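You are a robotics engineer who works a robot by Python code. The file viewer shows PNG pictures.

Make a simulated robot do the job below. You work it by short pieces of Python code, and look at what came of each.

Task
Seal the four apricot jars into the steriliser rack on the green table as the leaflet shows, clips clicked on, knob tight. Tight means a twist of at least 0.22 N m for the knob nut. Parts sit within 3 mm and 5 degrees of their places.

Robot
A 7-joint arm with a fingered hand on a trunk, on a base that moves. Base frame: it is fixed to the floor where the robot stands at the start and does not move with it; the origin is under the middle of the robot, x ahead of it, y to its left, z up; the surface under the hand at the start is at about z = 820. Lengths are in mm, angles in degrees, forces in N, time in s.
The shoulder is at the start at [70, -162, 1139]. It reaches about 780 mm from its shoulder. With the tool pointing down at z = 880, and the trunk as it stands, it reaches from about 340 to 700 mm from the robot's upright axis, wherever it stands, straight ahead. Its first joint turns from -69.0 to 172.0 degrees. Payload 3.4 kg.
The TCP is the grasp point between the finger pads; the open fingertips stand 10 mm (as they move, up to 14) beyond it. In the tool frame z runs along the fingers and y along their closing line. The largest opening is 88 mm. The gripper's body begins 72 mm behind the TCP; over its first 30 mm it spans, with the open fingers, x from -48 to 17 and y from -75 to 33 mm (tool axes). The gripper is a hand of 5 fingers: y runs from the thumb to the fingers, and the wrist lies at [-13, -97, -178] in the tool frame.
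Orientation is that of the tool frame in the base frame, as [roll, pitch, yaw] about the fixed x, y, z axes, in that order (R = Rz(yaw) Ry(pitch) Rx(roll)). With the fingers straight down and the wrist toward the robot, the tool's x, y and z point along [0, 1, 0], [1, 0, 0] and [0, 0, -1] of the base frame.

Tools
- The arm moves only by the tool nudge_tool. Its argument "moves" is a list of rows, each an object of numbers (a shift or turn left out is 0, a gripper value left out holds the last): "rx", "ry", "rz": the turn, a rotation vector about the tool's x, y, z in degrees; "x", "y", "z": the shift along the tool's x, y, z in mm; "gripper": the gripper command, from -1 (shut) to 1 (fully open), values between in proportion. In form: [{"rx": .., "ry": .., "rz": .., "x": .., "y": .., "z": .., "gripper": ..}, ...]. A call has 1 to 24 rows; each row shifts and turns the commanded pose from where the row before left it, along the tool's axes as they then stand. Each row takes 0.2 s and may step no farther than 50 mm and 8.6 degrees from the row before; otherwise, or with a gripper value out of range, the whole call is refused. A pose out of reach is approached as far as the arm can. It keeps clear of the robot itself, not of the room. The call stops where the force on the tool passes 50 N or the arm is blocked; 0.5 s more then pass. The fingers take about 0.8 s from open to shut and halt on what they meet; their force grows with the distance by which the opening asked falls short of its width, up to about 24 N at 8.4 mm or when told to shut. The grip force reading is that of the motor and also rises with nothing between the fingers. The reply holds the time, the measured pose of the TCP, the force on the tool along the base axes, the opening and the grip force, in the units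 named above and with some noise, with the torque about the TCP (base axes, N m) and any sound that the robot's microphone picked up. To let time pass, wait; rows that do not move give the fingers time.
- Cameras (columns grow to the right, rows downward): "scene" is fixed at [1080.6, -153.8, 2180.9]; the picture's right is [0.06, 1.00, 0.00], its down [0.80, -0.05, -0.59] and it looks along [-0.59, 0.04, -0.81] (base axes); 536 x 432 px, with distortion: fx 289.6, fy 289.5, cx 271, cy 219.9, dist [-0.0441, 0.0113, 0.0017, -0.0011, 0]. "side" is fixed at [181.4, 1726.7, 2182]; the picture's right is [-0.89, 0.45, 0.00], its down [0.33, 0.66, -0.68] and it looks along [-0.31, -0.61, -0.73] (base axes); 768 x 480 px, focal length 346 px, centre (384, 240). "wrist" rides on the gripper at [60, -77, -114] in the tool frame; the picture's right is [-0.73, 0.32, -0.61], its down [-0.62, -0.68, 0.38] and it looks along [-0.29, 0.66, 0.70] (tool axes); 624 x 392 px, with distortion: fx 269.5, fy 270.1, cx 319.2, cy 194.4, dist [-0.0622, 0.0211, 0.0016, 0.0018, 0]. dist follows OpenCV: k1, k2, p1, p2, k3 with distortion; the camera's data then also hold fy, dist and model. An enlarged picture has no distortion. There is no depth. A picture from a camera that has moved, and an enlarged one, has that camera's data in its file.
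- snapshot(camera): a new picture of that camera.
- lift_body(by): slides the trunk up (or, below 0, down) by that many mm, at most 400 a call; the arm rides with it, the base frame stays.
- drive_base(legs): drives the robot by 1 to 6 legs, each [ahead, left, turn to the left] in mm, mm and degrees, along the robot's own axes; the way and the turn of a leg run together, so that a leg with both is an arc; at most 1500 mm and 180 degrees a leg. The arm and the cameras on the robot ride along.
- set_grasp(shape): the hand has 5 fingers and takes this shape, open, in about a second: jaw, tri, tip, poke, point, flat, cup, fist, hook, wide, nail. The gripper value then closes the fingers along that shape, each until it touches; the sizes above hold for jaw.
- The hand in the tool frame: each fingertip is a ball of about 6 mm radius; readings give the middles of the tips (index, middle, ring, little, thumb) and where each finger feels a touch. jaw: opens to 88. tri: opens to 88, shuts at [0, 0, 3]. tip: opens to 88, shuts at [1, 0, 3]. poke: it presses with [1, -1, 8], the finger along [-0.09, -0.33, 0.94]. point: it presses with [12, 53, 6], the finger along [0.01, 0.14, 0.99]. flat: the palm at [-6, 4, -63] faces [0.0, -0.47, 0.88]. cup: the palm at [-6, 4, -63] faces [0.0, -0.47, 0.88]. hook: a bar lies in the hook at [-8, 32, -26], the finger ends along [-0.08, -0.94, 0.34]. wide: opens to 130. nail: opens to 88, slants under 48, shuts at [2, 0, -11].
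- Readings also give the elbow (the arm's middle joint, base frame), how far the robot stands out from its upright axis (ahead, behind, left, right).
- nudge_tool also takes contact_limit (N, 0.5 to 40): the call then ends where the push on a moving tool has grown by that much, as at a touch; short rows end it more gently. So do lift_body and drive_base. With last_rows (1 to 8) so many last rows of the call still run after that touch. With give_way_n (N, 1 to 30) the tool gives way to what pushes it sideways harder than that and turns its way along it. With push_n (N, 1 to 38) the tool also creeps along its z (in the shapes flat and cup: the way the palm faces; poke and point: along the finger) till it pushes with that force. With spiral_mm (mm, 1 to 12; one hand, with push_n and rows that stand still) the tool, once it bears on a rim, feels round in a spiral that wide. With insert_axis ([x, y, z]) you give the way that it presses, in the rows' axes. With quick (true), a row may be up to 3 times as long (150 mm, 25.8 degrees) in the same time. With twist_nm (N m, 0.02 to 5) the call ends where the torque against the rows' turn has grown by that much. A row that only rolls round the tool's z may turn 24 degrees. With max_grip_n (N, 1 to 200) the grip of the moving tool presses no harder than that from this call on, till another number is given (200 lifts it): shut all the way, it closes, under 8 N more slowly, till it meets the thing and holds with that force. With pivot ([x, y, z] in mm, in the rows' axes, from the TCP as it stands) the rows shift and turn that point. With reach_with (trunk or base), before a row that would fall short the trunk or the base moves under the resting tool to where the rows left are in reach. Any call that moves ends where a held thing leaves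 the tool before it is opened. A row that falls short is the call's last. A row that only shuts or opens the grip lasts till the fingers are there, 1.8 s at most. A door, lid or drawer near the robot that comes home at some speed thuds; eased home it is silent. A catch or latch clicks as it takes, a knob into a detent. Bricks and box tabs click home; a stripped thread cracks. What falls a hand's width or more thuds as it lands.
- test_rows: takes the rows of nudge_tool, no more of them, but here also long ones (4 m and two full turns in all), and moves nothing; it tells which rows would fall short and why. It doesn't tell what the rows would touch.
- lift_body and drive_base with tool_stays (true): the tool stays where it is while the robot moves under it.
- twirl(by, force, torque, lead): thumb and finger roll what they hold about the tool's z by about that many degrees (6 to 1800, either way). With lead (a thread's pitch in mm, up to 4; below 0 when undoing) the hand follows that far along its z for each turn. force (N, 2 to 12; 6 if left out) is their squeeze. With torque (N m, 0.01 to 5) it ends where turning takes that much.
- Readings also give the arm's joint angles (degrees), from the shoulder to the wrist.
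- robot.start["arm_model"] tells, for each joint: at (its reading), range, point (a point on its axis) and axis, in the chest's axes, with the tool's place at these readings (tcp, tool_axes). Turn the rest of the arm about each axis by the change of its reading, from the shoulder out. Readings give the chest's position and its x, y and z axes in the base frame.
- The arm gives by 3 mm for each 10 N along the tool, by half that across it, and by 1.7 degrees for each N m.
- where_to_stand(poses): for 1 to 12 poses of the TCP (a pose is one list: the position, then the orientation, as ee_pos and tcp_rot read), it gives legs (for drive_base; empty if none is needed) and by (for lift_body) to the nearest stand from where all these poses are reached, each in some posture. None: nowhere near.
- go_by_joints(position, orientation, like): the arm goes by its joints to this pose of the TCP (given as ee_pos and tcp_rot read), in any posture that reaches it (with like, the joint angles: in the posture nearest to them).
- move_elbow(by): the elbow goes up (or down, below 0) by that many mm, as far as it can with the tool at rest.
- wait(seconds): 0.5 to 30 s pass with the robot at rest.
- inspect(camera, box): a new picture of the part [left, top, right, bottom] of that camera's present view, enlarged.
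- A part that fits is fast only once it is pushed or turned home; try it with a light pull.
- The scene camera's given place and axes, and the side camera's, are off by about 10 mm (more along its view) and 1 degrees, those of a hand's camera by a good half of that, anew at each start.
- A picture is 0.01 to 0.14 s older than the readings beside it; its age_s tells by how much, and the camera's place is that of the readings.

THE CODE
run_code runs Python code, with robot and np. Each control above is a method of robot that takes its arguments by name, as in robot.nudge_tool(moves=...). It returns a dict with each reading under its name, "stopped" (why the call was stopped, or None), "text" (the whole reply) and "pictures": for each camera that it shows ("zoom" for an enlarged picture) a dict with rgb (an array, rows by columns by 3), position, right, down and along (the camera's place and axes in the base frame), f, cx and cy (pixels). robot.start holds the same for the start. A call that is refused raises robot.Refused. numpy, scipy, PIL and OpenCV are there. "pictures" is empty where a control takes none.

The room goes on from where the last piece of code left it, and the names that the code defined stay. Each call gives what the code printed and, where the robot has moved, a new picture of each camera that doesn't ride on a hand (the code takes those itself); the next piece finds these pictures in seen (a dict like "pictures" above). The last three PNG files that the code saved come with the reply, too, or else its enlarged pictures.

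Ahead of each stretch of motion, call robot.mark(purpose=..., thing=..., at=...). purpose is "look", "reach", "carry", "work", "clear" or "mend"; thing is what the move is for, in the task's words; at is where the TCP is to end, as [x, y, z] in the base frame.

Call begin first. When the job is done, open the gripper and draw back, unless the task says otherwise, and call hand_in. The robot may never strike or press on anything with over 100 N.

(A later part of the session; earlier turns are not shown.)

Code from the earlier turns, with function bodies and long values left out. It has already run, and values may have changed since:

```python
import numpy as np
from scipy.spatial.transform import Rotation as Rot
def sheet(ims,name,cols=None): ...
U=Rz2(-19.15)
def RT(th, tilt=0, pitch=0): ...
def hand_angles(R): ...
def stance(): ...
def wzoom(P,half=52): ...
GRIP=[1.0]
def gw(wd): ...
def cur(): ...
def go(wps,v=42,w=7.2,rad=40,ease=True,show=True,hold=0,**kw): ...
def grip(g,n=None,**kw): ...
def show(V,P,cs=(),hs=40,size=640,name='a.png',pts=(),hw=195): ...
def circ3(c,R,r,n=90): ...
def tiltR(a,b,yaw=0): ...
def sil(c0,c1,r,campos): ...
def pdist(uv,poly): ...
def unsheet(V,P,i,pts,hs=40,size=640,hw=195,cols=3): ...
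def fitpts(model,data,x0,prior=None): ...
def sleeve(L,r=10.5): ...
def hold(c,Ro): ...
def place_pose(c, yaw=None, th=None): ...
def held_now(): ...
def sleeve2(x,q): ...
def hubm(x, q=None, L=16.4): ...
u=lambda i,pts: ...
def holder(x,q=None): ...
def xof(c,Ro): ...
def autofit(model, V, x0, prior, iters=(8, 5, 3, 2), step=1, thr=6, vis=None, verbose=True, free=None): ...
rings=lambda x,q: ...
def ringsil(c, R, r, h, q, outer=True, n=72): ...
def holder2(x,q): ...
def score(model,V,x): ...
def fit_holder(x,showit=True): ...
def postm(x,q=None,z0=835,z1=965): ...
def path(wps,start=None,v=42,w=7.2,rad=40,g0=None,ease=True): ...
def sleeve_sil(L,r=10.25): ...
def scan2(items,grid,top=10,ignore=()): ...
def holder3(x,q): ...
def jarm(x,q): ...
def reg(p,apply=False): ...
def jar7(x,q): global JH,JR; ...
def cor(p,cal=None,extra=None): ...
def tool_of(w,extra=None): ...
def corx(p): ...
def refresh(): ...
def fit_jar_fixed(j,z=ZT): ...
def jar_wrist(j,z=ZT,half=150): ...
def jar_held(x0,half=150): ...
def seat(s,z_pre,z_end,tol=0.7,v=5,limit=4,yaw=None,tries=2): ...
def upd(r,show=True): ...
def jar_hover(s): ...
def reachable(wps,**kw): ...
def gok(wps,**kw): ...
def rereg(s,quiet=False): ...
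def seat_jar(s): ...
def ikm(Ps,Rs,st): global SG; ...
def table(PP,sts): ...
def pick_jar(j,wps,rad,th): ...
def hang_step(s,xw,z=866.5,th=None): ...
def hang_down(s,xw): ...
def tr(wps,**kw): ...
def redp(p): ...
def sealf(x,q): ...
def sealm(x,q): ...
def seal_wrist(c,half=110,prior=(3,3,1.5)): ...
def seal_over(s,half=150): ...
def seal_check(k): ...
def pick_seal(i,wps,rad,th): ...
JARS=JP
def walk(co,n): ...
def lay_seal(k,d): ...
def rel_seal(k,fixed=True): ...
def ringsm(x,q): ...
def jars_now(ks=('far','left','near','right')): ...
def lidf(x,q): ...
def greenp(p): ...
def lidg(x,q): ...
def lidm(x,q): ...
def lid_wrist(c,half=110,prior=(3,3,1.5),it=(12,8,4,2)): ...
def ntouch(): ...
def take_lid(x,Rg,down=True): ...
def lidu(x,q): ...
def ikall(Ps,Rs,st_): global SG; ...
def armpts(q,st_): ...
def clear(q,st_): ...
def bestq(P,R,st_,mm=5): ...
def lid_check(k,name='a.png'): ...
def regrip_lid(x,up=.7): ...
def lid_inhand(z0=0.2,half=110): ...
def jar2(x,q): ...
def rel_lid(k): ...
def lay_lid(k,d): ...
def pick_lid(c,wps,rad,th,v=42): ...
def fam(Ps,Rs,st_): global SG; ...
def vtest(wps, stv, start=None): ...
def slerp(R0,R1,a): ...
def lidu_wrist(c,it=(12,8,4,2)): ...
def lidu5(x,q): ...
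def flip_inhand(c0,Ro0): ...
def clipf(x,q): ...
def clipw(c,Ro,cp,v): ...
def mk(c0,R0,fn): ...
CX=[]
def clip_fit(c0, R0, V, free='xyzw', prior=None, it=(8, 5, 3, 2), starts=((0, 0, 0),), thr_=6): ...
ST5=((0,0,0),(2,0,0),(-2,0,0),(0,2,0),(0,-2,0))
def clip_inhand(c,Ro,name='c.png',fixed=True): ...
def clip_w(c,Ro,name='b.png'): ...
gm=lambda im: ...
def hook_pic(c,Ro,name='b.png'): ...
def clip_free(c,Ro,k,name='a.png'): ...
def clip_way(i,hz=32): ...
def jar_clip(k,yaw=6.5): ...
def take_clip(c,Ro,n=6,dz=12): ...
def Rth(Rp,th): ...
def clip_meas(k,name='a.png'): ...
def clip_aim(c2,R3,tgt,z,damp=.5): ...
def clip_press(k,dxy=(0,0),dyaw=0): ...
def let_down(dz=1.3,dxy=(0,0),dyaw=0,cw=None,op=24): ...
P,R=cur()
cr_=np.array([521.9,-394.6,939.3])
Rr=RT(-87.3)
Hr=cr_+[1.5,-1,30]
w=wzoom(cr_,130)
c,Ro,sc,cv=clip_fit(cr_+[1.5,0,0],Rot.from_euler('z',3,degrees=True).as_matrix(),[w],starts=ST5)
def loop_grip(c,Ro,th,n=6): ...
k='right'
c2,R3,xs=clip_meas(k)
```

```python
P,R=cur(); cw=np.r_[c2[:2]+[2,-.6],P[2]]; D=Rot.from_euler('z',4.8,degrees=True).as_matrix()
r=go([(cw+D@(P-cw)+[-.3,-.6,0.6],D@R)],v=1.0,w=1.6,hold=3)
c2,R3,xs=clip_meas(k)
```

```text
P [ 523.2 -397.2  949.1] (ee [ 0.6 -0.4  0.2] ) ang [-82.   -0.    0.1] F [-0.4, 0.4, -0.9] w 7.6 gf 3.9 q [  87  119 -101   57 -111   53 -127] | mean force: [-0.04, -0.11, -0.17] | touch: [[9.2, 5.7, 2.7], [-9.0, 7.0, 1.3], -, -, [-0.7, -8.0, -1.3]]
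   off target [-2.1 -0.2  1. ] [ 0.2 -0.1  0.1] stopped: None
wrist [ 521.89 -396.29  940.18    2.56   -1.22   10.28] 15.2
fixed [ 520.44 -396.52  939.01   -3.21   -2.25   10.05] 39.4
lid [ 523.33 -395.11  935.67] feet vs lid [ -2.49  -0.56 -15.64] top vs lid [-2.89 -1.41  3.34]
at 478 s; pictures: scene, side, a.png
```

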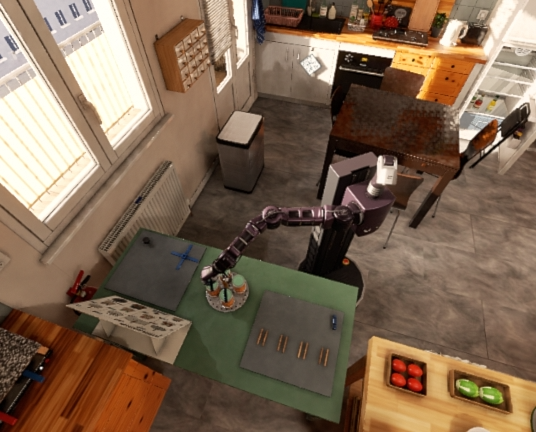

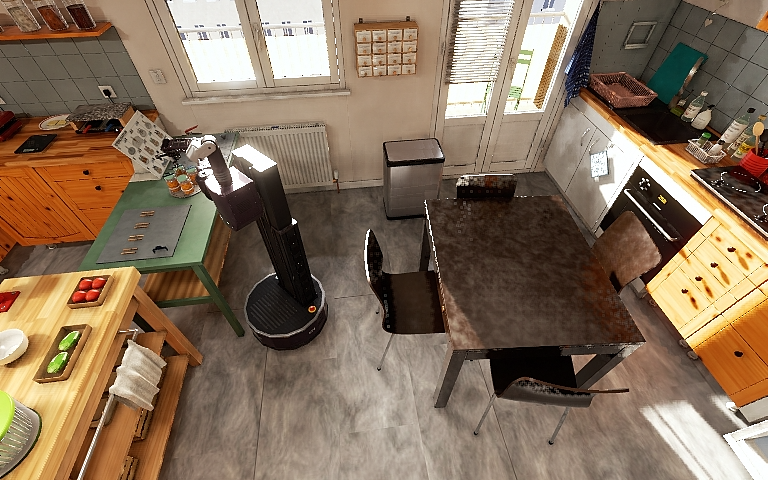

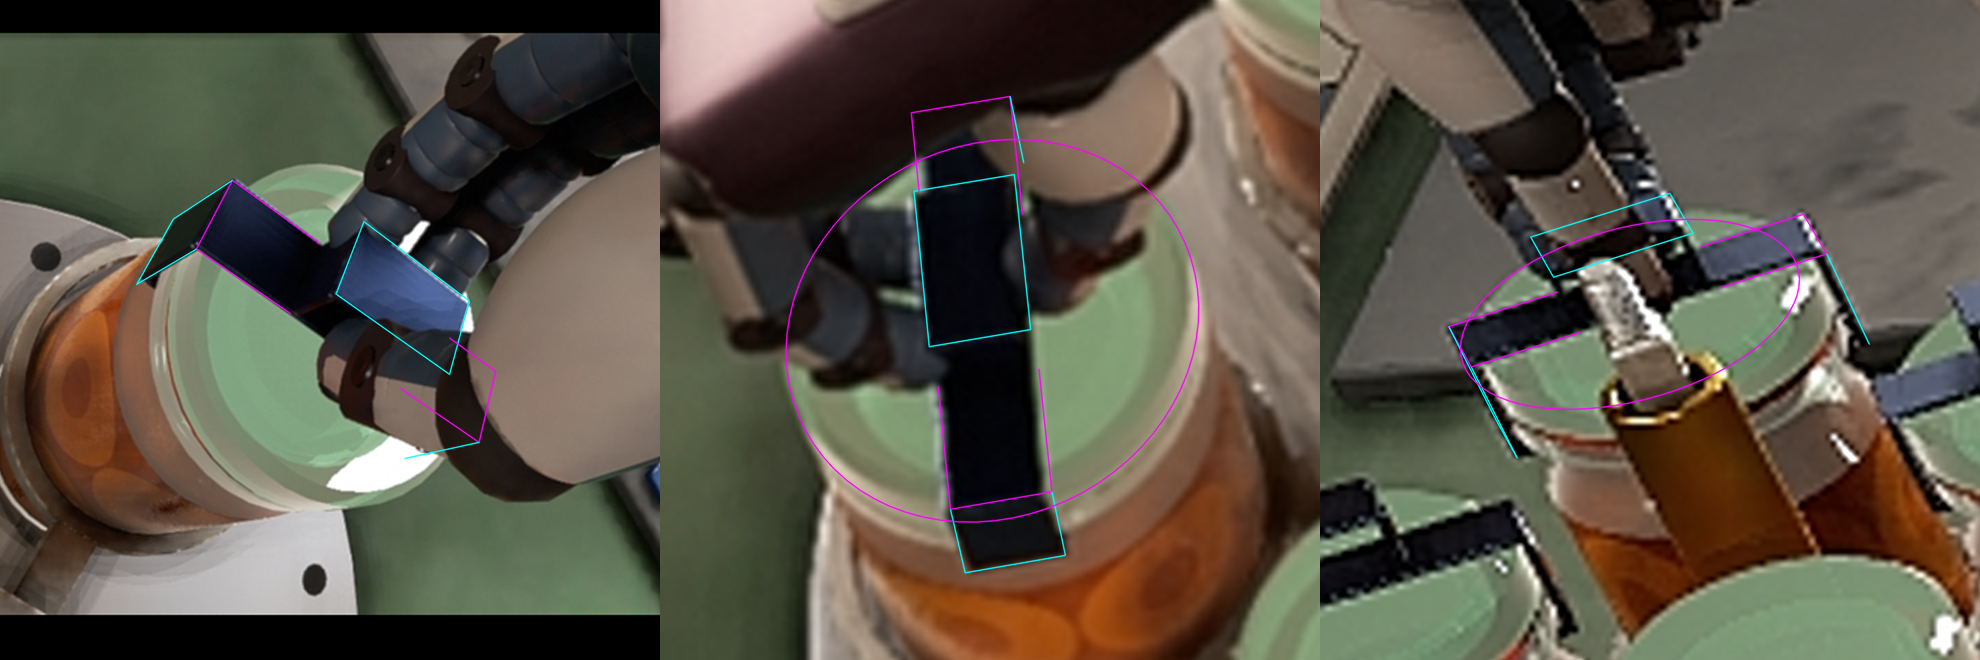

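```python
let_down(0.3,dxy=(1.0,0),dyaw=-1.5,cw=c2)
w=wzoom(c2,130); c,Ro,sc,cv=clip_fit(c2+[2,0,0],Rot.from_euler('z',7,degrees=True).as_matrix(),[w],starts=ST5); print(xof(c,Ro).round(2),sc)
sheet(show([w],c,cv,size=620,hw=180,name=None)+jar_clip('right',7),'a.png',3)
# plan for the last clip
print(stance(),CX[1][:4])
P,R=cur(); H1,R1=clip_way(1,30); print(hand_angles(R1))
for dz in (60,90,120,150):
    s_=list(stance()); s_[3]+=dz
    print(dz,[ikm([p],[r_],s_)[2].round(0).tolist() for p,r_ in ((H1,R1),(H1-[0,0,21],R1),(np.r_[JARS['left'],975],RT(-85,0,-7)),(np.r_[JARS['left'],946],RT(-85,0,-7)),(np.r_[JARS['near'],948],RT(-85)),(np.r_[JARS['near'],975],RT(-85)))],vtest([(H1,R1),(H1-[0,0,21],R1)],s_)[:150])
```

```text
P [ 524.8 -396.6  951. ] (ee [ 0.4 -0.7 -0.2] ) ang [-83.5   0.1   0.1] F [-0.3, -0.5, 0.1] w 25.4 gf 0.1 q [  86  119 -100   57 -111   54 -126] | 
[ 523.99 -395.86  939.43    0.      0.      6.08] 14.01169
right clip [ 522.66 -395.4   939.08    0.      0.      5.49] 41.7 vs slot [1.  0.6]
   lid vs slot [ 0.4 -0. ] z 935.5
(216.5, 329.1, 21.2, 1171.3) [692.58716083 169.74087977 849.25903126  -9.95389689]
[-100.    0.    0.]
60 [[2.0], [3.0], [22.0], [24.0], [27.0], [23.0]] would fall short: row 1, 2 (row 1: joint 1, 2 at its end (1 is at the shoulder); short by 43.0 mm and 1.0 degrees; another posture of the arm reaches 
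90 [[3.0], [5.0], [24.0], [20.0], [24.0], [27.0]] would fall short: row 1, 2 (row 1: joint 1, 2 at its end (1 is at the shoulder); short by 94.0 mm and 2.0 degrees; another posture of the arm reaches 
120 [[5.0], [7.0], [20.0], [17.0], [19.0], [23.0]] would fall short: row 1, 2 (row 1: joint 1 at its end (1 is at the shoulder); short by 140.0 mm and 4.0 degrees; another posture of the arm reaches th
150 [[8.0], [9.0], [17.0], [14.0], [17.0], [19.0]] would fall short: row 1, 2 (row 1: joint 1 at its end (1 is at the shoulder); short by 179.0 mm and 5.0 degrees; another posture of the arm reaches th
at 480 s; pictures: scene, side, a.png
```

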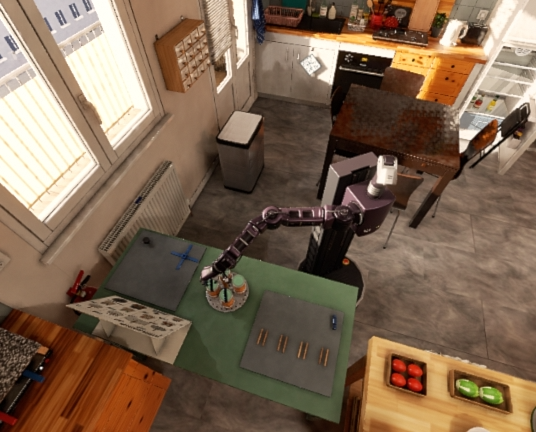

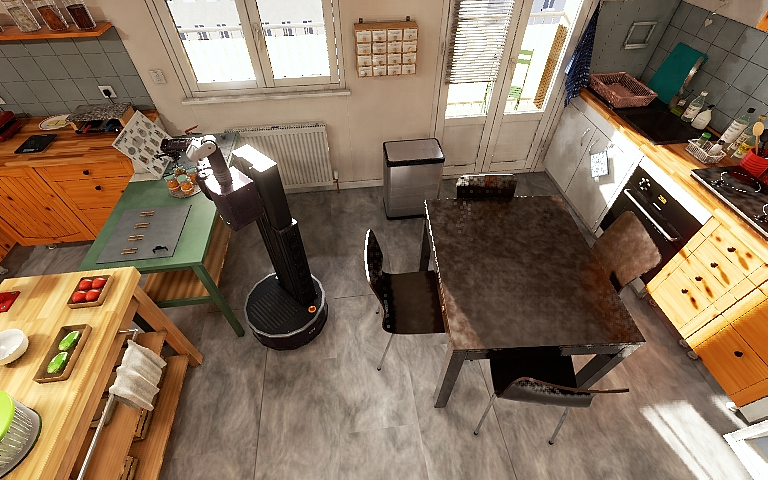

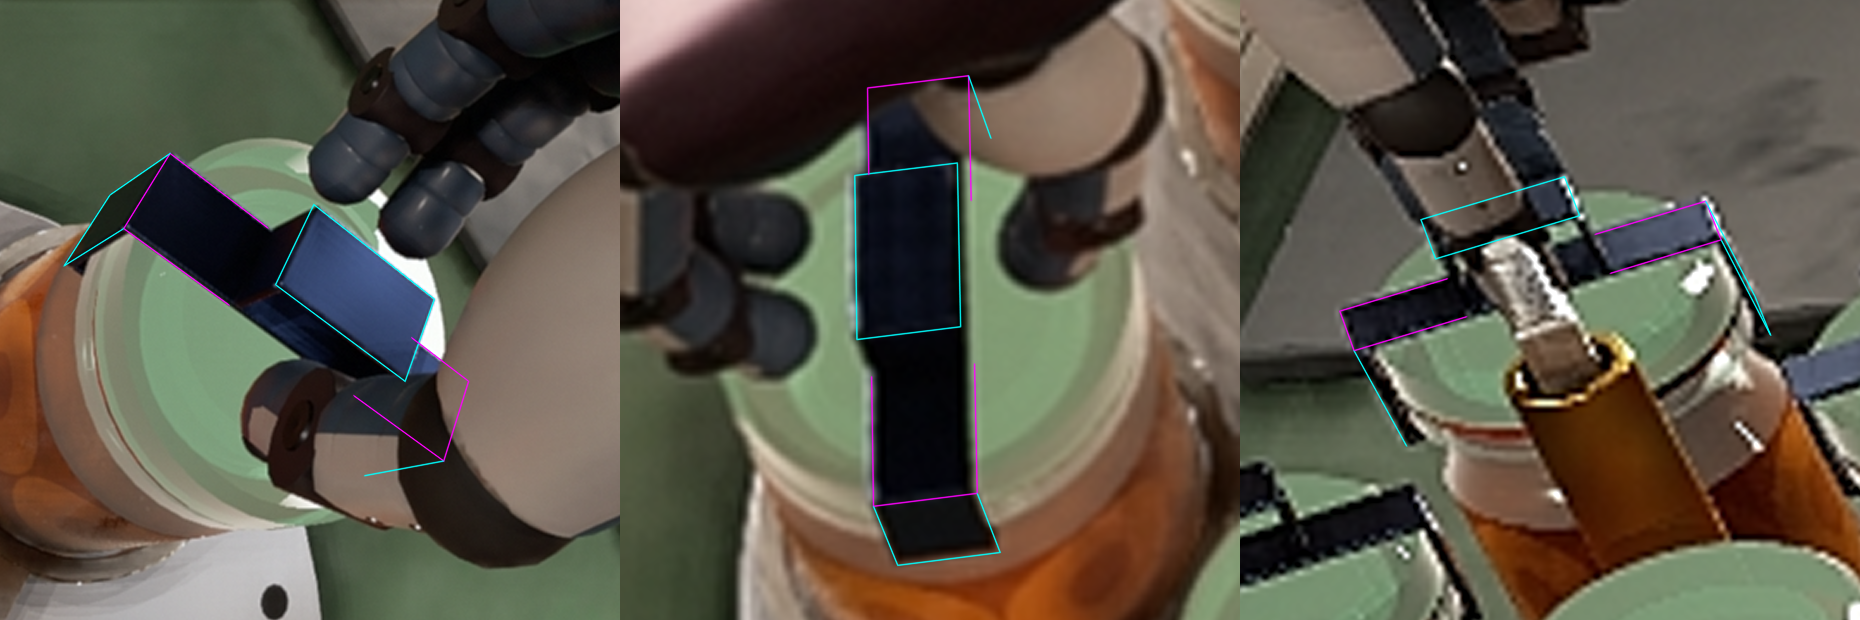

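```python
JARS['right']=np.array([522.3,-395.7]); JARS['far']=np.array([576.6,-328.3])
base=[(P+[0,0,26],R),(np.array([585,-360,985]),RT(-80))]
for dz in (0,60,120,160):
    s_=list(stance()); s_[3]+=dz
    for mid in ([(np.array([740,-100,950]),RT(-65)),(np.array([740,100,905]),RT(-88))],):
        print(dz,vtest(base+mid+[(H1,R1),(H1-[0,0,21],R1)],s_)[:260])
print('along grip')
for th in (-10,6.5): print(th,[ikm([p],[RT(th)],stance())[2].round(0).tolist() for p in (H1,H1-[0,0,21],np.r_[JARS['left'],975],np.r_[JARS['left'],946])])
print('lean')
for tilt in (-15,0,15):
    for pit in (-15,0,15):
        print(tilt,pit,[ikm([H1-[0,0,21]],[RT(-100,tilt,pit)],(216.5,329.1,21.2,z_))[2].round(0).tolist() for z_ in (1171,1240,1300)])
print('stances')
for u,v,h in ((97,382,21.2),(97,382,5),(97,382,-10),(97,382,35),(97,450,21.2),(97,450,0),(40,382,21.2),(40,382,0),(60,450,10),(97,500,0),(97,500,-19)):
    xy=U@[u,v]; print(u,v,h,[[int(ikm([p],[r_],(*xy,h,z_))[2][0]) for p,r_ in ((H1,R1),(H1-[0,0,21],R1),(np.r_[JARS['left'],975],RT(-85,0,-7)),(np.r_[JARS['left'],946],RT(-85,0,-7)),(np.r_[JARS['near'],948],RT(-85)))] for z_ in (1171,1260)])
```

```text
0 every row is in reach
60 every row is in reach
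120 every row is in reach
160 every row is in reach
along grip
-10 [[11.0], [10.0], [-99.0], [-99.0]]
6.5 [[12.0], [11.0], [-99.0], [-99.0]]
lean
-15 -15 [[-7.0], [-4.0], [-2.0]]
-15 0 [[-2.0], [3.0], [6.0]]
-15 15 [[4.0], [9.0], [13.0]]
0 -15 [[-6.0], [-3.0], [0.0]]
0 0 [[-0.0], [3.0], [8.0]]
0 15 [[5.0], [10.0], [16.0]]
15 -15 [[-6.0], [-4.0], [-1.0]]
15 0 [[-2.0], [2.0], [5.0]]
15 15 [[3.0], [8.0], [13.0]]
stances
97 382 21.2 [[-1, 0, 13, 17, 17], [3, 4, 23, 20, 23]]
97 382 5 [[2, 2, 14, 17, 30], [4, 5, 20, 21, 39]]
97 382 -10 [[3, 4, -3, 0, 16], [4, 4, 8, 13, 27]]
97 382 35 [[-10, -7, 4, 8, 13], [1, 3, 18, 15, 11]]
97 450 21.2 [[-5, -3, 16, 19, 24], [2, 4, 28, 25, 14]]
97 450 0 [[2, 2, 20, 23, 37], [4, 5, 28, 25, 30]]
40 382 21.2 [[-1, 0, 22, 25, 26], [4, 5, 32, 30, 28]]
40 382 0 [[1, 2, 4, 7, 22], [4, 4, 13, 17, 34]]
60 450 10 [[0, 1, 29, 32, 22], [5, 6, 35, 33, 12]]
97 500 0 [[1, 2, 28, 31, 12], [4, 5, 34, 32, 2]]
97 500 -19 [[4, 5, 16, 20, 12], [6, 6, 27, 30, 2]]
at 480 s; pictures: scene, side
```

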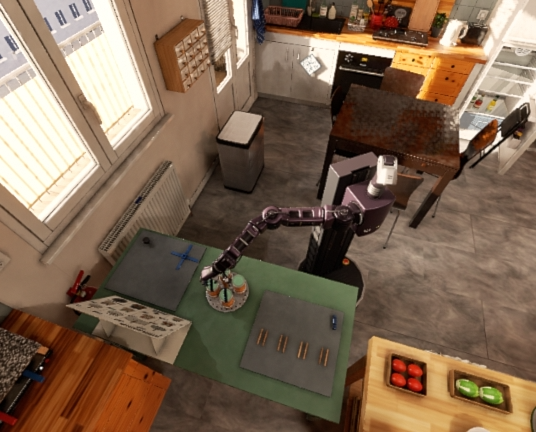

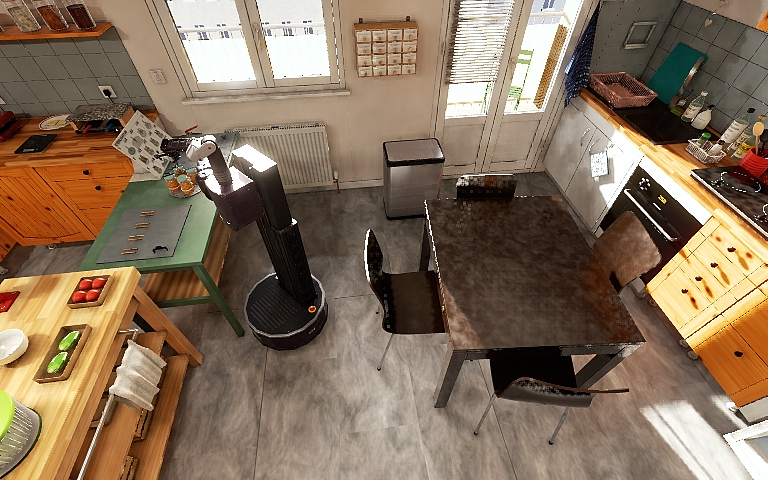

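```python
robot.mark(purpose='clear',thing='clip',at=[525,-397,1061])
r=upd(robot.lift_body(by=110))
P,R=cur(); print(stance())
robot.mark(purpose='reach',thing='clip',at=[float(x) for x in (CX[1][:3]+[0,0,9]).round(0)])
wps=[(np.array([610,-300,1035]),RT(-76)),(np.array([725,-80,965]),RT(-70)),(np.array([720,120,905]),RT(-92),gw(32)),(H1,R1)]
r=gok(wps,rad=[60,60,30],hold=1)
c0=CX[1][:3]; R0_=Rot.from_euler('z',CX[1][3],degrees=True).as_matrix(); w=wzoom(c0,110); c,Ro,sc,cv=clip_fit(c0,R0_,[w],starts=ST5); print(xof(c,Ro).round(2),sc)
sheet(show([w],c,cv,size=620,hw=150,name=None),'a.png',1)
```

```text
P [ 525.  -396.6 1059.6] (ee [ 1.   0.4 -0.1] ) ang [-83.4   0.1   0.1] F [0.3, 1.5, 0.0] w 25.5 gf 0.0 q [  86  118 -100   57 -111   54 -126] | 
(216.5, 329.1, 21.2, 1277.3)
  reach: 20 rows, min margin 3.0 | every row is in reach
P [694.3 169.6 877.9] (ee [ 1.2 -0.3 -0.5] ) ang [-99.8  -0.3  -0.1] F [0.1, 0.2, 0.2] w 31.6 gf 0.1 q [  90   43 -139   96  -98   78   -2] | 
   off target [ 1.8 -0.2 -1.3] [-0.1  0.3  0.2] stopped: None
[695.14 171.82 849.76   0.     0.    -9.67] 13.401104
at 487 s; pictures: scene, side, a.png
```

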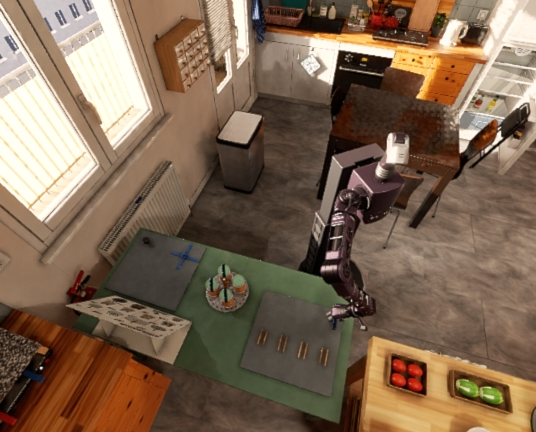

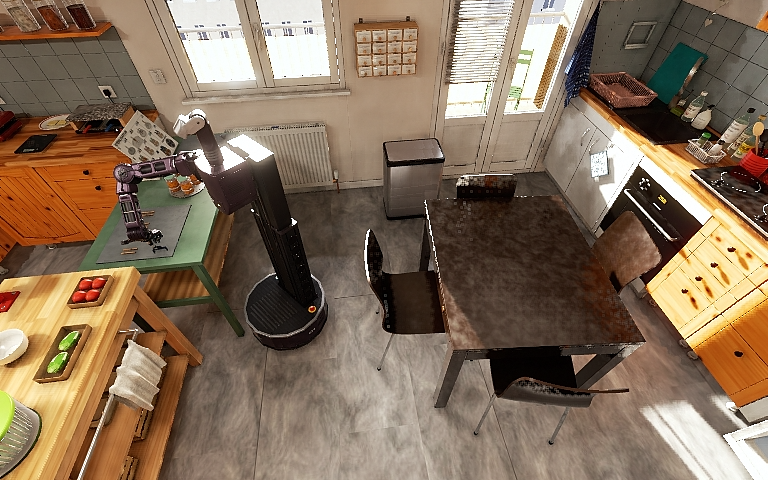

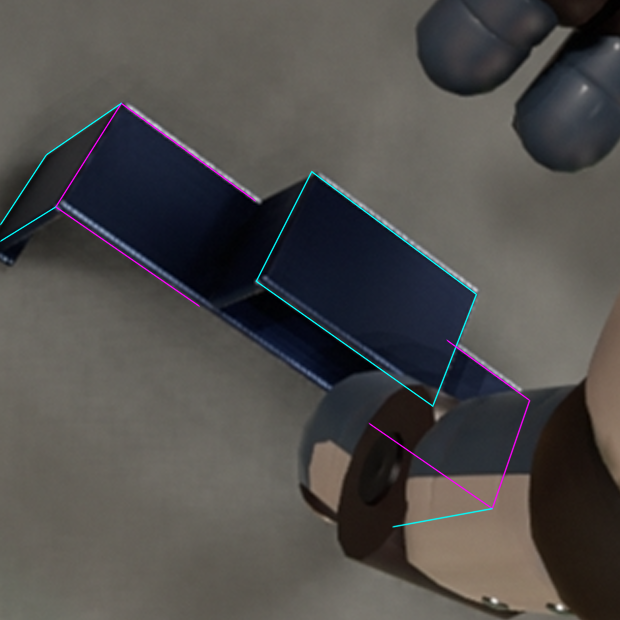

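```python
Rg=RT(-99.8); G_=np.r_[c[:2],858.2]+Rg@[0,1.2,0]
go([(G_+[0,0,8],Rg),(G_,Rg,gw(28))],v=6,rad=3,contact_limit=3,hold=1); P,R=cur(); e=G_-P; print('off',e.round(1))
if np.abs(e).max()>1.8: go([(P+e*.8,R)],v=3,hold=1,show=False); print('off',(G_-cur()[0]).round(1))
grip(-1,6.3); c,Ro=clip_inhand(c,Ro)
```

```text
P [693.5 169.4 857.4] (ee [ 0.3 -0.3  0.4] ) ang [-100.1   -0.2   -0.1] F [0.0, -0.9, -0.1] w 28.5 gf 0.0 q [  86   41 -138   92  -99   76   -2] | 
   off target [-1.5 -1.2 -0.8] [-0.   0.2 -0.3] stopped: None
off [1.5 1.2 0.8]
P [693.4 169.5 857.6] (ee [ 0.4 -0.3  0.4] ) ang [-100.1   -0.2   -0.1] F [0.2, -0.7, 0.2] w 5.8 gf 6.5 q [  86   41 -138   92  -99   77   -2] | mean force: [0.12, 0.08, 0.15] | touch: [[8.2, 4.1, -1.7], [-8.2, 4.0, 6.1], -, -, [-0.7, -9.2, 0.1]]
   tips [[7.9, 6.1, 3.6], [-6.6, 6.2, 2.8], [0.8, -11.5, 1.8]]
in hand [ 0.48 -3.23  7.68] [-0.032  0.124 -0.992]
clip [694.45 172.62 849.91   6.69  -2.84 -11.64] score 12.7 tips [[7.8, -8.6, 5.0], [-6.7, -8.9, 6.2], [0.2, 8.9, 4.8]]
at 490 s; pictures: scene, side, c.png
```

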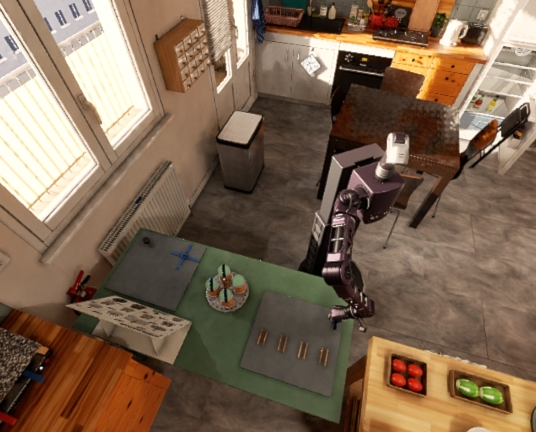

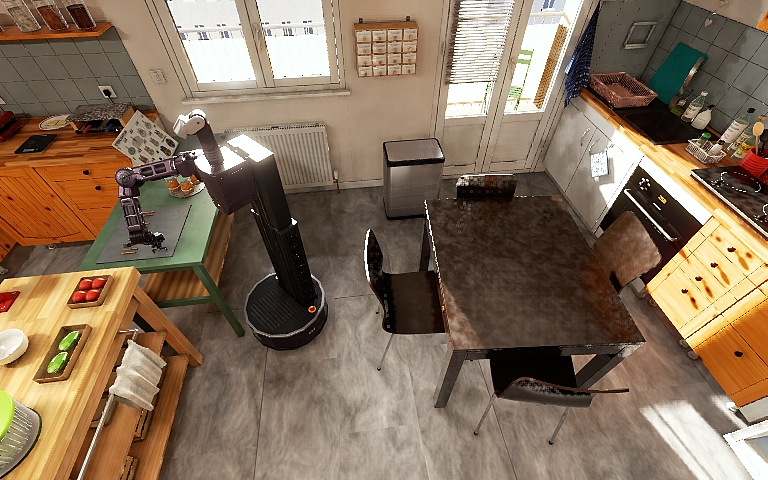

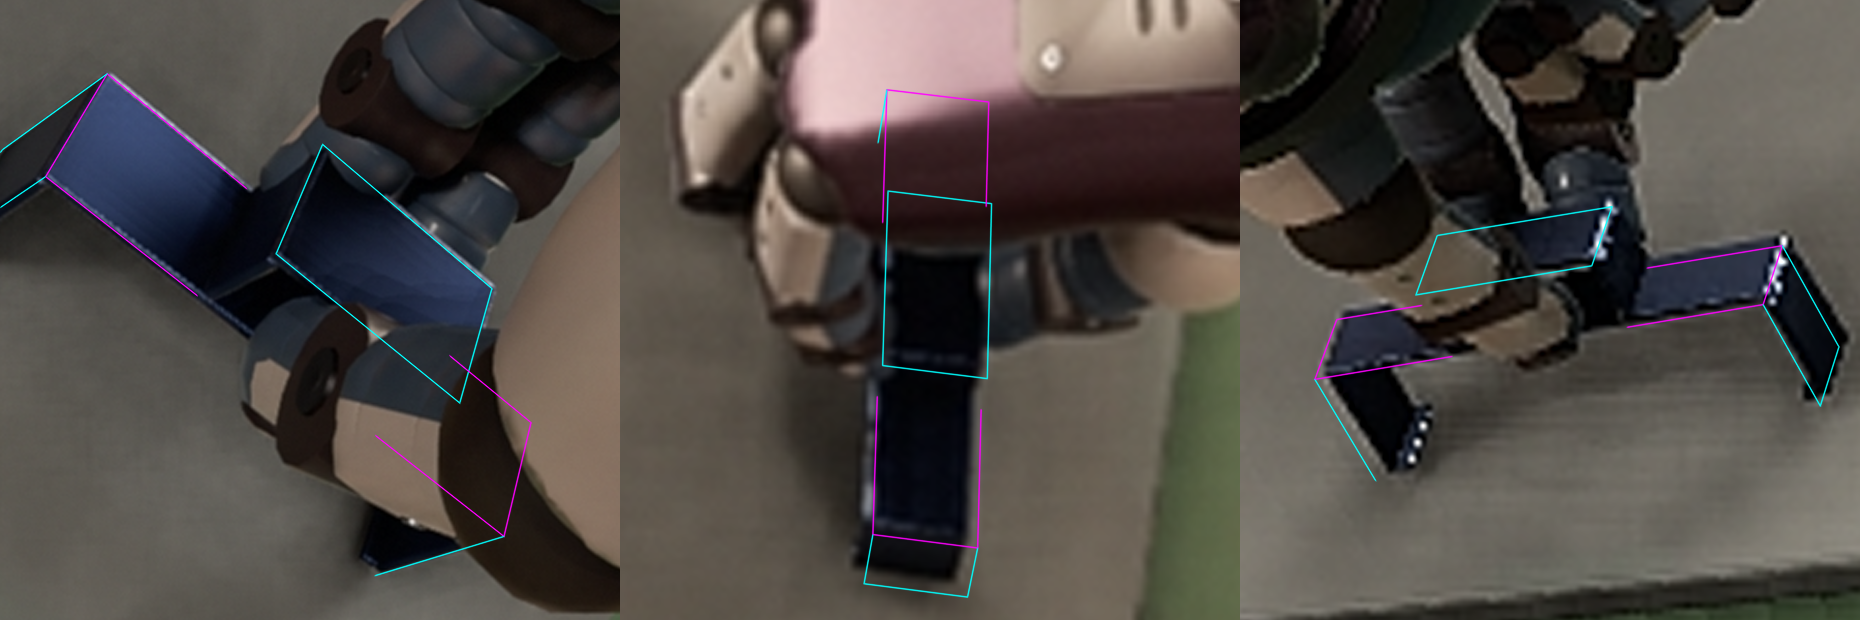

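```python
P,R=cur(); k='left'
Pp,Rp=place_pose(np.r_[JARS[k],964],yaw=7); Pp=Pp+[2,0.5,0]; print(Pp,hand_angles(Rp))
robot.mark(purpose='carry',thing='clip',at=[float(x) for x in (Pp-[0,0,25]).round(0)])
wps=[(P+[0,0,28],R),(np.array([690,-20,925]),Rth(Rp,-76)),(np.array([575,-215,984]),Rth(Rp,-76)),(Pp+[4,4,8],Rth(Rp,hand_angles(Rp)[0]+1)),(Pp,Rp)]
r=gok(wps,v=34,rad=[18,60,40,6],hold=1)
c2,R3,xs=clip_meas(k)
```

```text
[ 509.77502011 -274.55690295  972.02795889] [-81.3  -1.8  -7.1]
  reach: 20 rows, min margin -20.0 | would fall short: row 6, 7, 8, 9, 10, 11, 12, 13, 14, 15 (row 6: joint 3, 6 at its end (1 is at the shoulder); short by 10.0 mm and 1.0 degrees; another posture of the arm reaches the last pose; with 
Traceback (most recent call last):
  File "code242", line 6, in <module>
    r=gok(wps,v=34,rad=[18,60,40,6],hold=1)
  File "code79", line 9, in gok
    if not reachable(wps,**pk): raise RuntimeError('out of reach, nothing moved')
                                ^^^^^^^^^^^^^^^^^^^^^^^^^^^^^^^^^^^^^^^^^^^^^^^^^
RuntimeError: out of reach, nothing moved
at 490 s; pictures: scene, side
```

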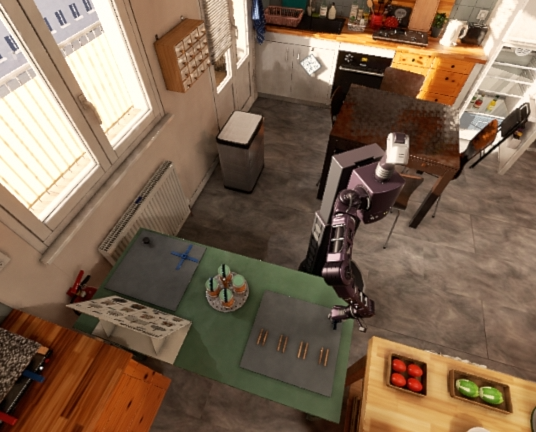

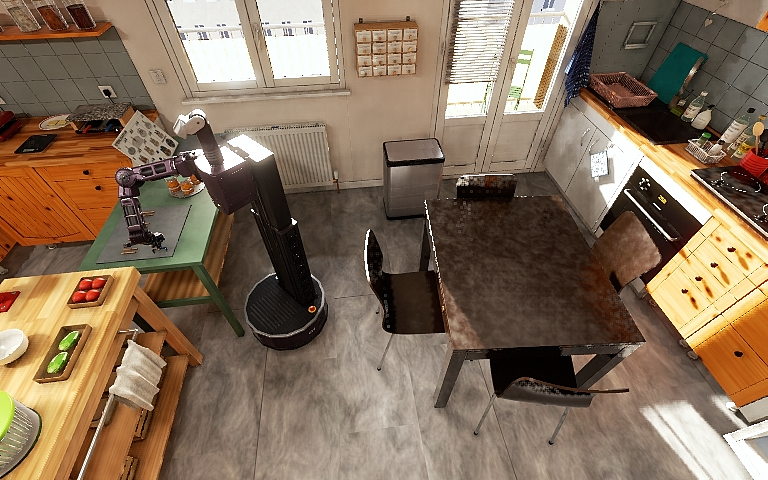

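```python
for a,tha,b,thb,c_,thc in (([725,90,890],-88,[725,-90,920],-68,[590,-235,982],-70),([735,90,890],-85,[740,-100,915],-62,[590,-240,980],-65),([715,90,890],-85,[700,-90,905],-58,[590,-230,980],-60)):
    wps=[(P+[0,0,22],R),(np.array(a),RT(tha)),(np.array(b),RT(thb)),(np.array(c_),RT(thc,-1,-3)),(Pp+[4,3,7],Rth(Rp,hand_angles(Rp)[0]+1)),(Pp,Rp)]
    reachable(wps,v=34,rad=[14,40,60,40,6])
```

```text
reach: 21 rows, min margin 4.0 | every row is in reach
  reach: 22 rows, min margin 4.0 | every row is in reach
  reach: 21 rows, min margin 4.0 | every row is in reach
at 490 s; pictures: scene, side
```

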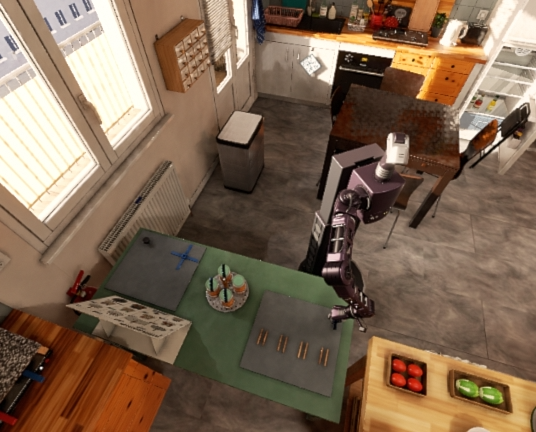

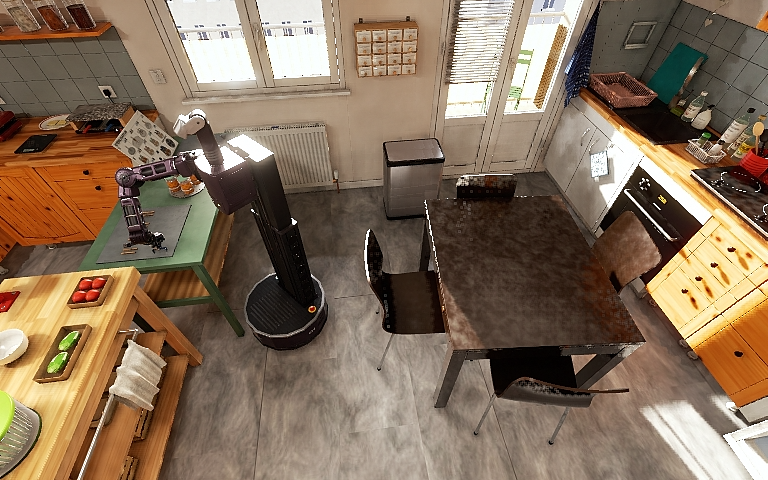

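```python
wps=[(P+[0,0,22],R),(np.array([725,90,893]),RT(-88)),(np.array([725,-90,922]),RT(-68)),(np.array([590,-235,984]),RT(-70,-1,-3)),(Pp+[4,3,7],Rth(Rp,hand_angles(Rp)[0]+1)),(Pp,Rp)]
r=gok(wps,v=34,rad=[14,40,60,40,6],hold=1)
c2,R3,xs=clip_meas(k)
```

```text
reach: 21 rows, min margin 4.0 | every row is in reach
P [ 508.8 -274.5  972.2] (ee [ 1.2 -0.  -0. ] ) ang [-81.4  -1.5  -6.9] F [-0.3, -0.3, -0.1] w 4.7 gf 6.2 q [  82  128 -117  100 -145   57  -75] | touch: [[7.3, 5.0, 0.3], [-8.4, 4.2, 4.8], -, -, [0.3, -8.8, -0.1]]
   off target [-1.   0.1  0.2] [ 0.2 -0.3  0. ] stopped: None
wrist [ 508.53 -271.15  965.71    0.22   -1.4     9.26] 14.8
fixed [ 507.24 -272.16  964.83   -0.75    1.16    7.06] 38.8
lid [ 508.67 -272.3   935.67] feet vs lid [-0.97  0.22 10.17] top vs lid [-1.43  0.15 29.16]
at 495 s; pictures: scene, side, a.png
```

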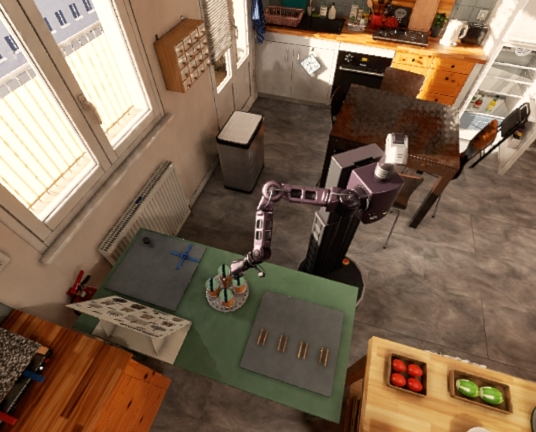

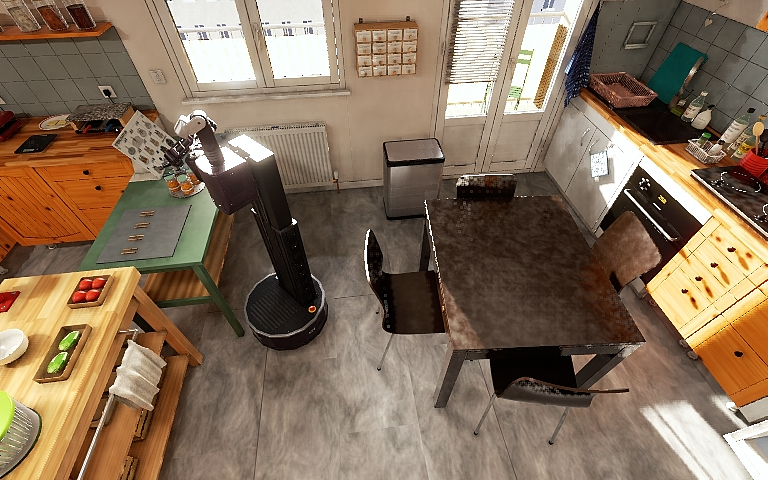

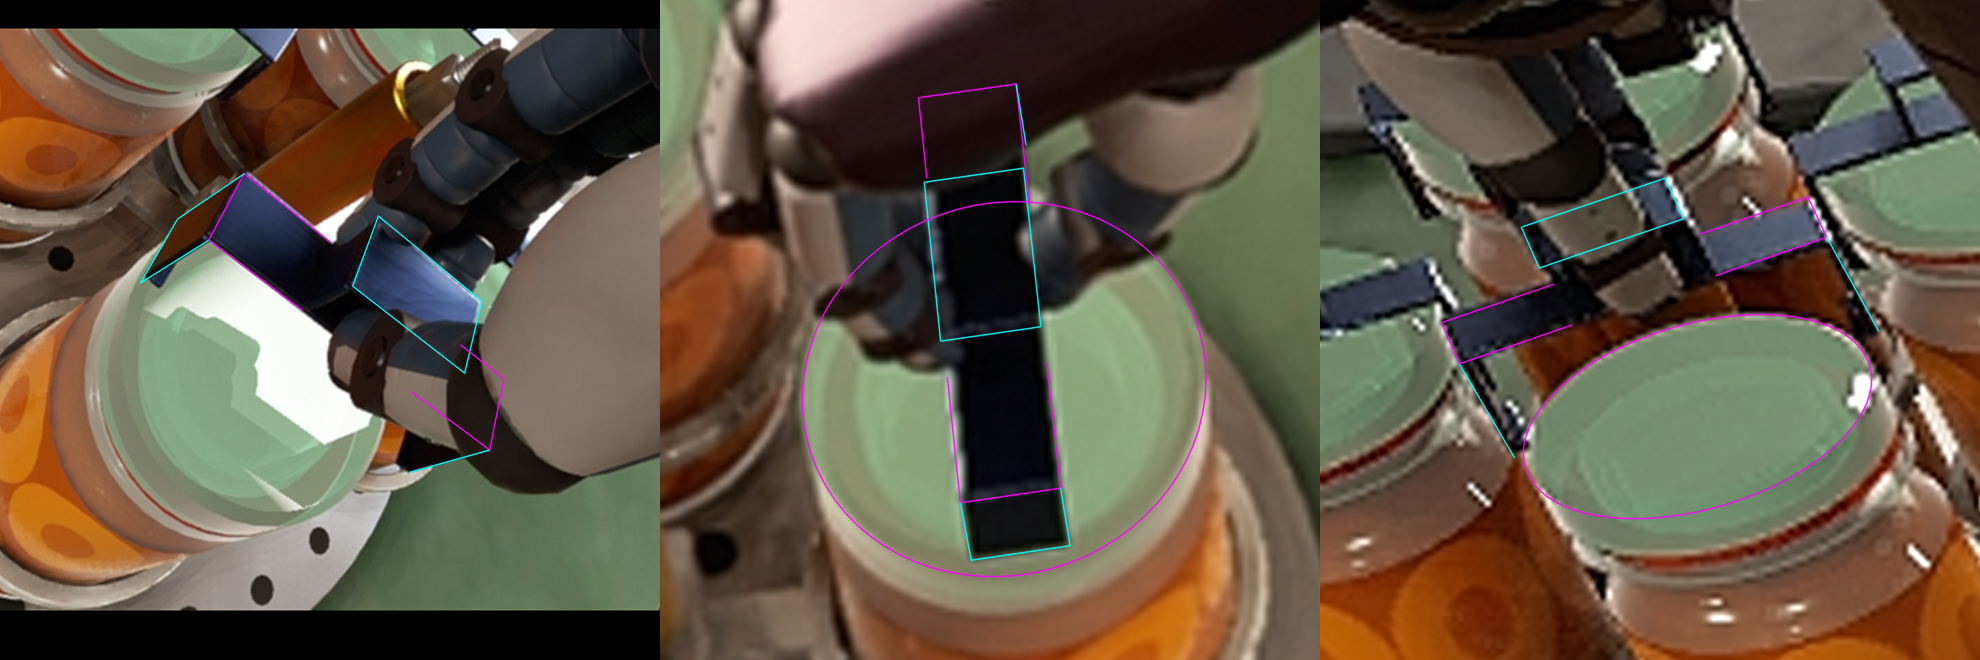

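```python
def clip_press(k,dxy=(0,0),dyaw=0,h=24):
    P,R=cur(); Rn=Rot.from_euler('z',dyaw,degrees=True).as_matrix()@R; P1=P+np.r_[dxy,-(h-21.5)]; z0=P[2]
    r=go([(P1,Rn),(P1+[0,0,-19.5],Rn)],v=2.8,rad=1,hold=0,contact_limit=3.5)
    if r['stopped'] and z0-cur()[0][2]<h-9: raise RuntimeError('met something early')
    if 'snap' not in r['text']:
        P,R=cur(); robot.mark(purpose='work',thing='clip',at=[float(x) for x in (P-[0,0,2]).round(0)])
        r=go([(P+[0,0,-7.5],R)],v=1.3,hold=2,contact_limit=13)
    return r
r=clip_press(k,(1.0,-.3),-1.2,29.2)
c2,R3,xs=clip_meas(k)
```

```text
P [ 510.6 -274.1  947.2] (ee [1.4 0.3 0.4] ) ang [-82.4  -1.4  -6.8] F [-0.1, -0.6, 1.3] w 4.4 gf 6.6 q [  84  125 -123   98 -147   56  -70] | touch: [[7.3, 5.6, -0.1], [-9.8, 3.8, 5.1], -, -, [0.2, -10.0, 1.6]] | stopped in row 12: the force on the tool changed by as much as was asked; the commanded pose now lies on the row's line, as far along as the tool got
   off target [0.8 0.6 2.2] [ 0.1 -0.1  0.2] stopped: stopped in row 12: the force on the tool changed by as much as was asked; the commanded pose now lies on the row's line, as far along as the tool got
P [ 511.1 -274.5  947.1] (ee [0.6 0.2 0.3] ) ang [-82.4  -1.4  -6.7] F [1.2, 0.2, 1.8] w 4.8 gf 6.5 q [  84  125 -123   97 -146   55  -70] | touch: [[9.2, 5.4, 1.0], [-9.7, 4.3, 3.8], -, -, [0.8, -9.6, 2.2]] | stopped in row 7: the force on the tool changed by as much as was asked; the commanded pose now lies on the row's line, as far along as the tool got
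   off target [ 0.6 -0.3  7.3] [ 0.1 -0.   0. ] stopped: stopped in row 7: the force on the tool changed by as much as was asked; the commanded pose now lies on the row's line, as far along as the tool got
wrist [ 510.91 -270.99  940.62    0.87   -1.55    8.19] 13.2
fixed [ 509.08 -271.54  940.81   -1.03    1.27    4.9 ] 38.6
lid [ 509.29 -272.52  935.66] feet vs lid [  0.3    1.27 -13.84] top vs lid [-0.21  0.98  5.15]
at 500 s; pictures: scene, side, a.png
```

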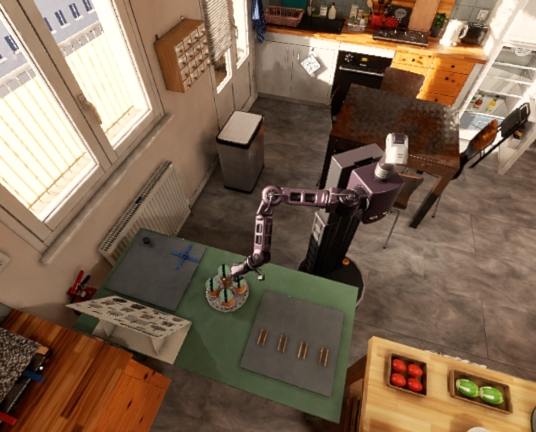

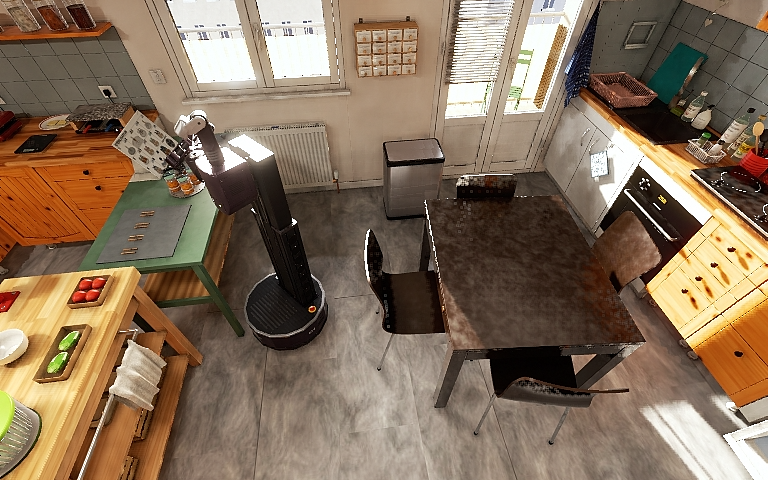

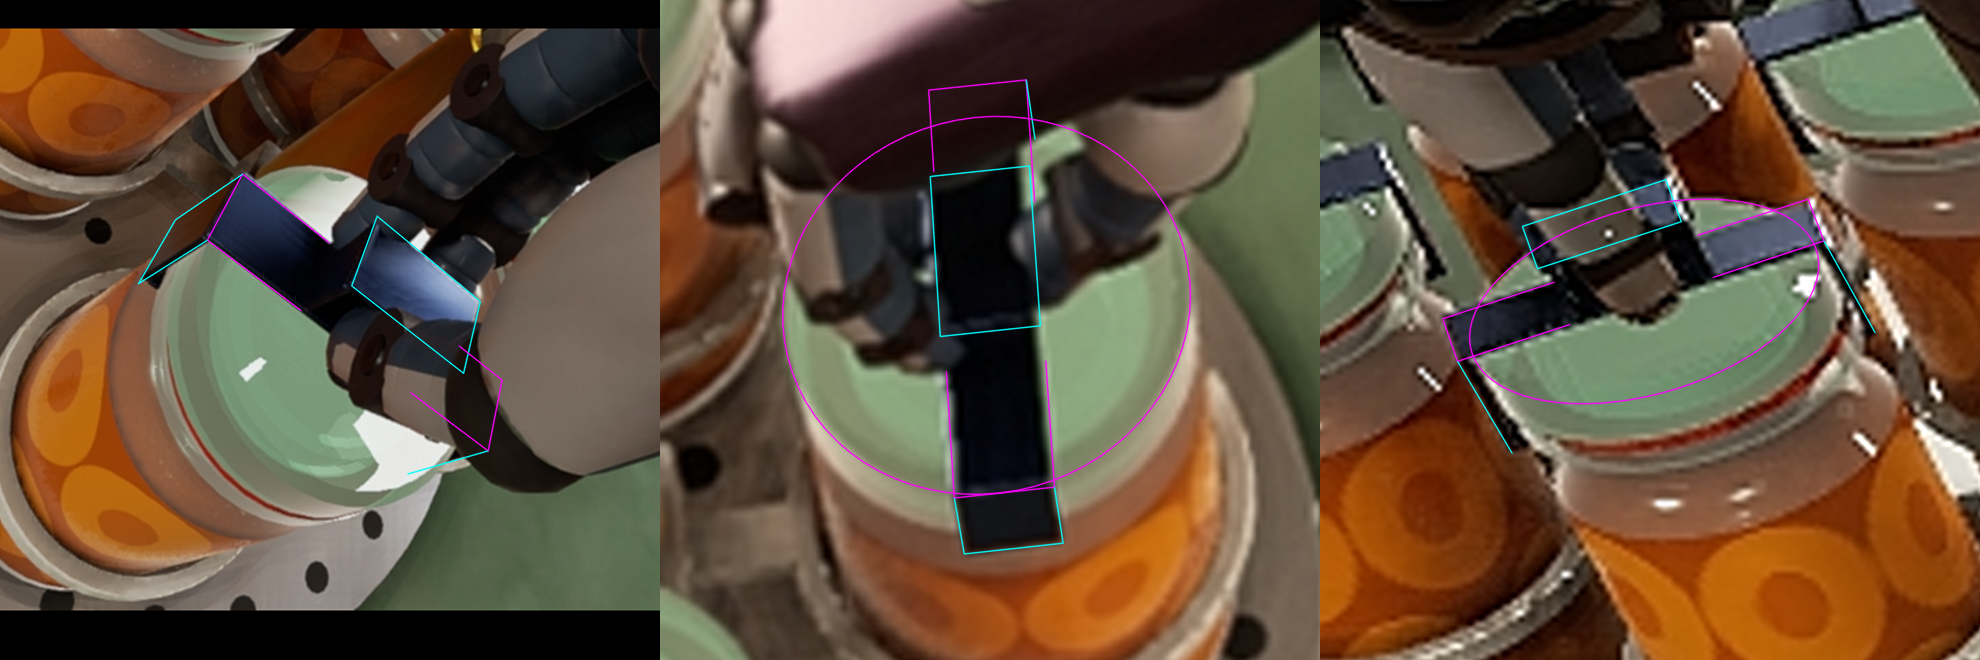

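```python
P,R=cur()
r=go([(P+[-.6,-.5,0.8],R),(P+[-1.2,-1.1,0.6],R),(P+[-1.2,-1.1,-6.0],R)],v=1.2,rad=.3,hold=3,contact_limit=18)
c2,R3,xs=clip_meas(k)
```

```text
P [ 509.4 -274.8  947.1] (ee [-0.1 -0.6 -0.2] ) ang [-82.4  -1.3  -6.8] F [0.2, 3.0, 17.9] w 5.6 gf 6.4 q [  84  125 -124   96 -146   54  -70] | mean force: [0.09, 1.68, 17.61] | touch: [[9.1, 5.7, 1.3], [-10.5, 5.0, 5.5], -, -, [2.1, -11.1, 4.4]]
   off target [-0.5  0.7  6.1] [-0.1 -0.1 -0.1] stopped: None
wrist [ 509.32 -271.59  941.09    1.12   -1.53    8.16] 14.4
fixed [ 506.85 -272.84  939.38   -2.89   -2.14    7.83] 38.7
lid [ 508.66 -272.96  935.68] feet vs lid [ -1.3    0.49 -15.29] top vs lid [-1.81  0.11  3.7 ]
at 503 s; pictures: scene, side, a.png
```

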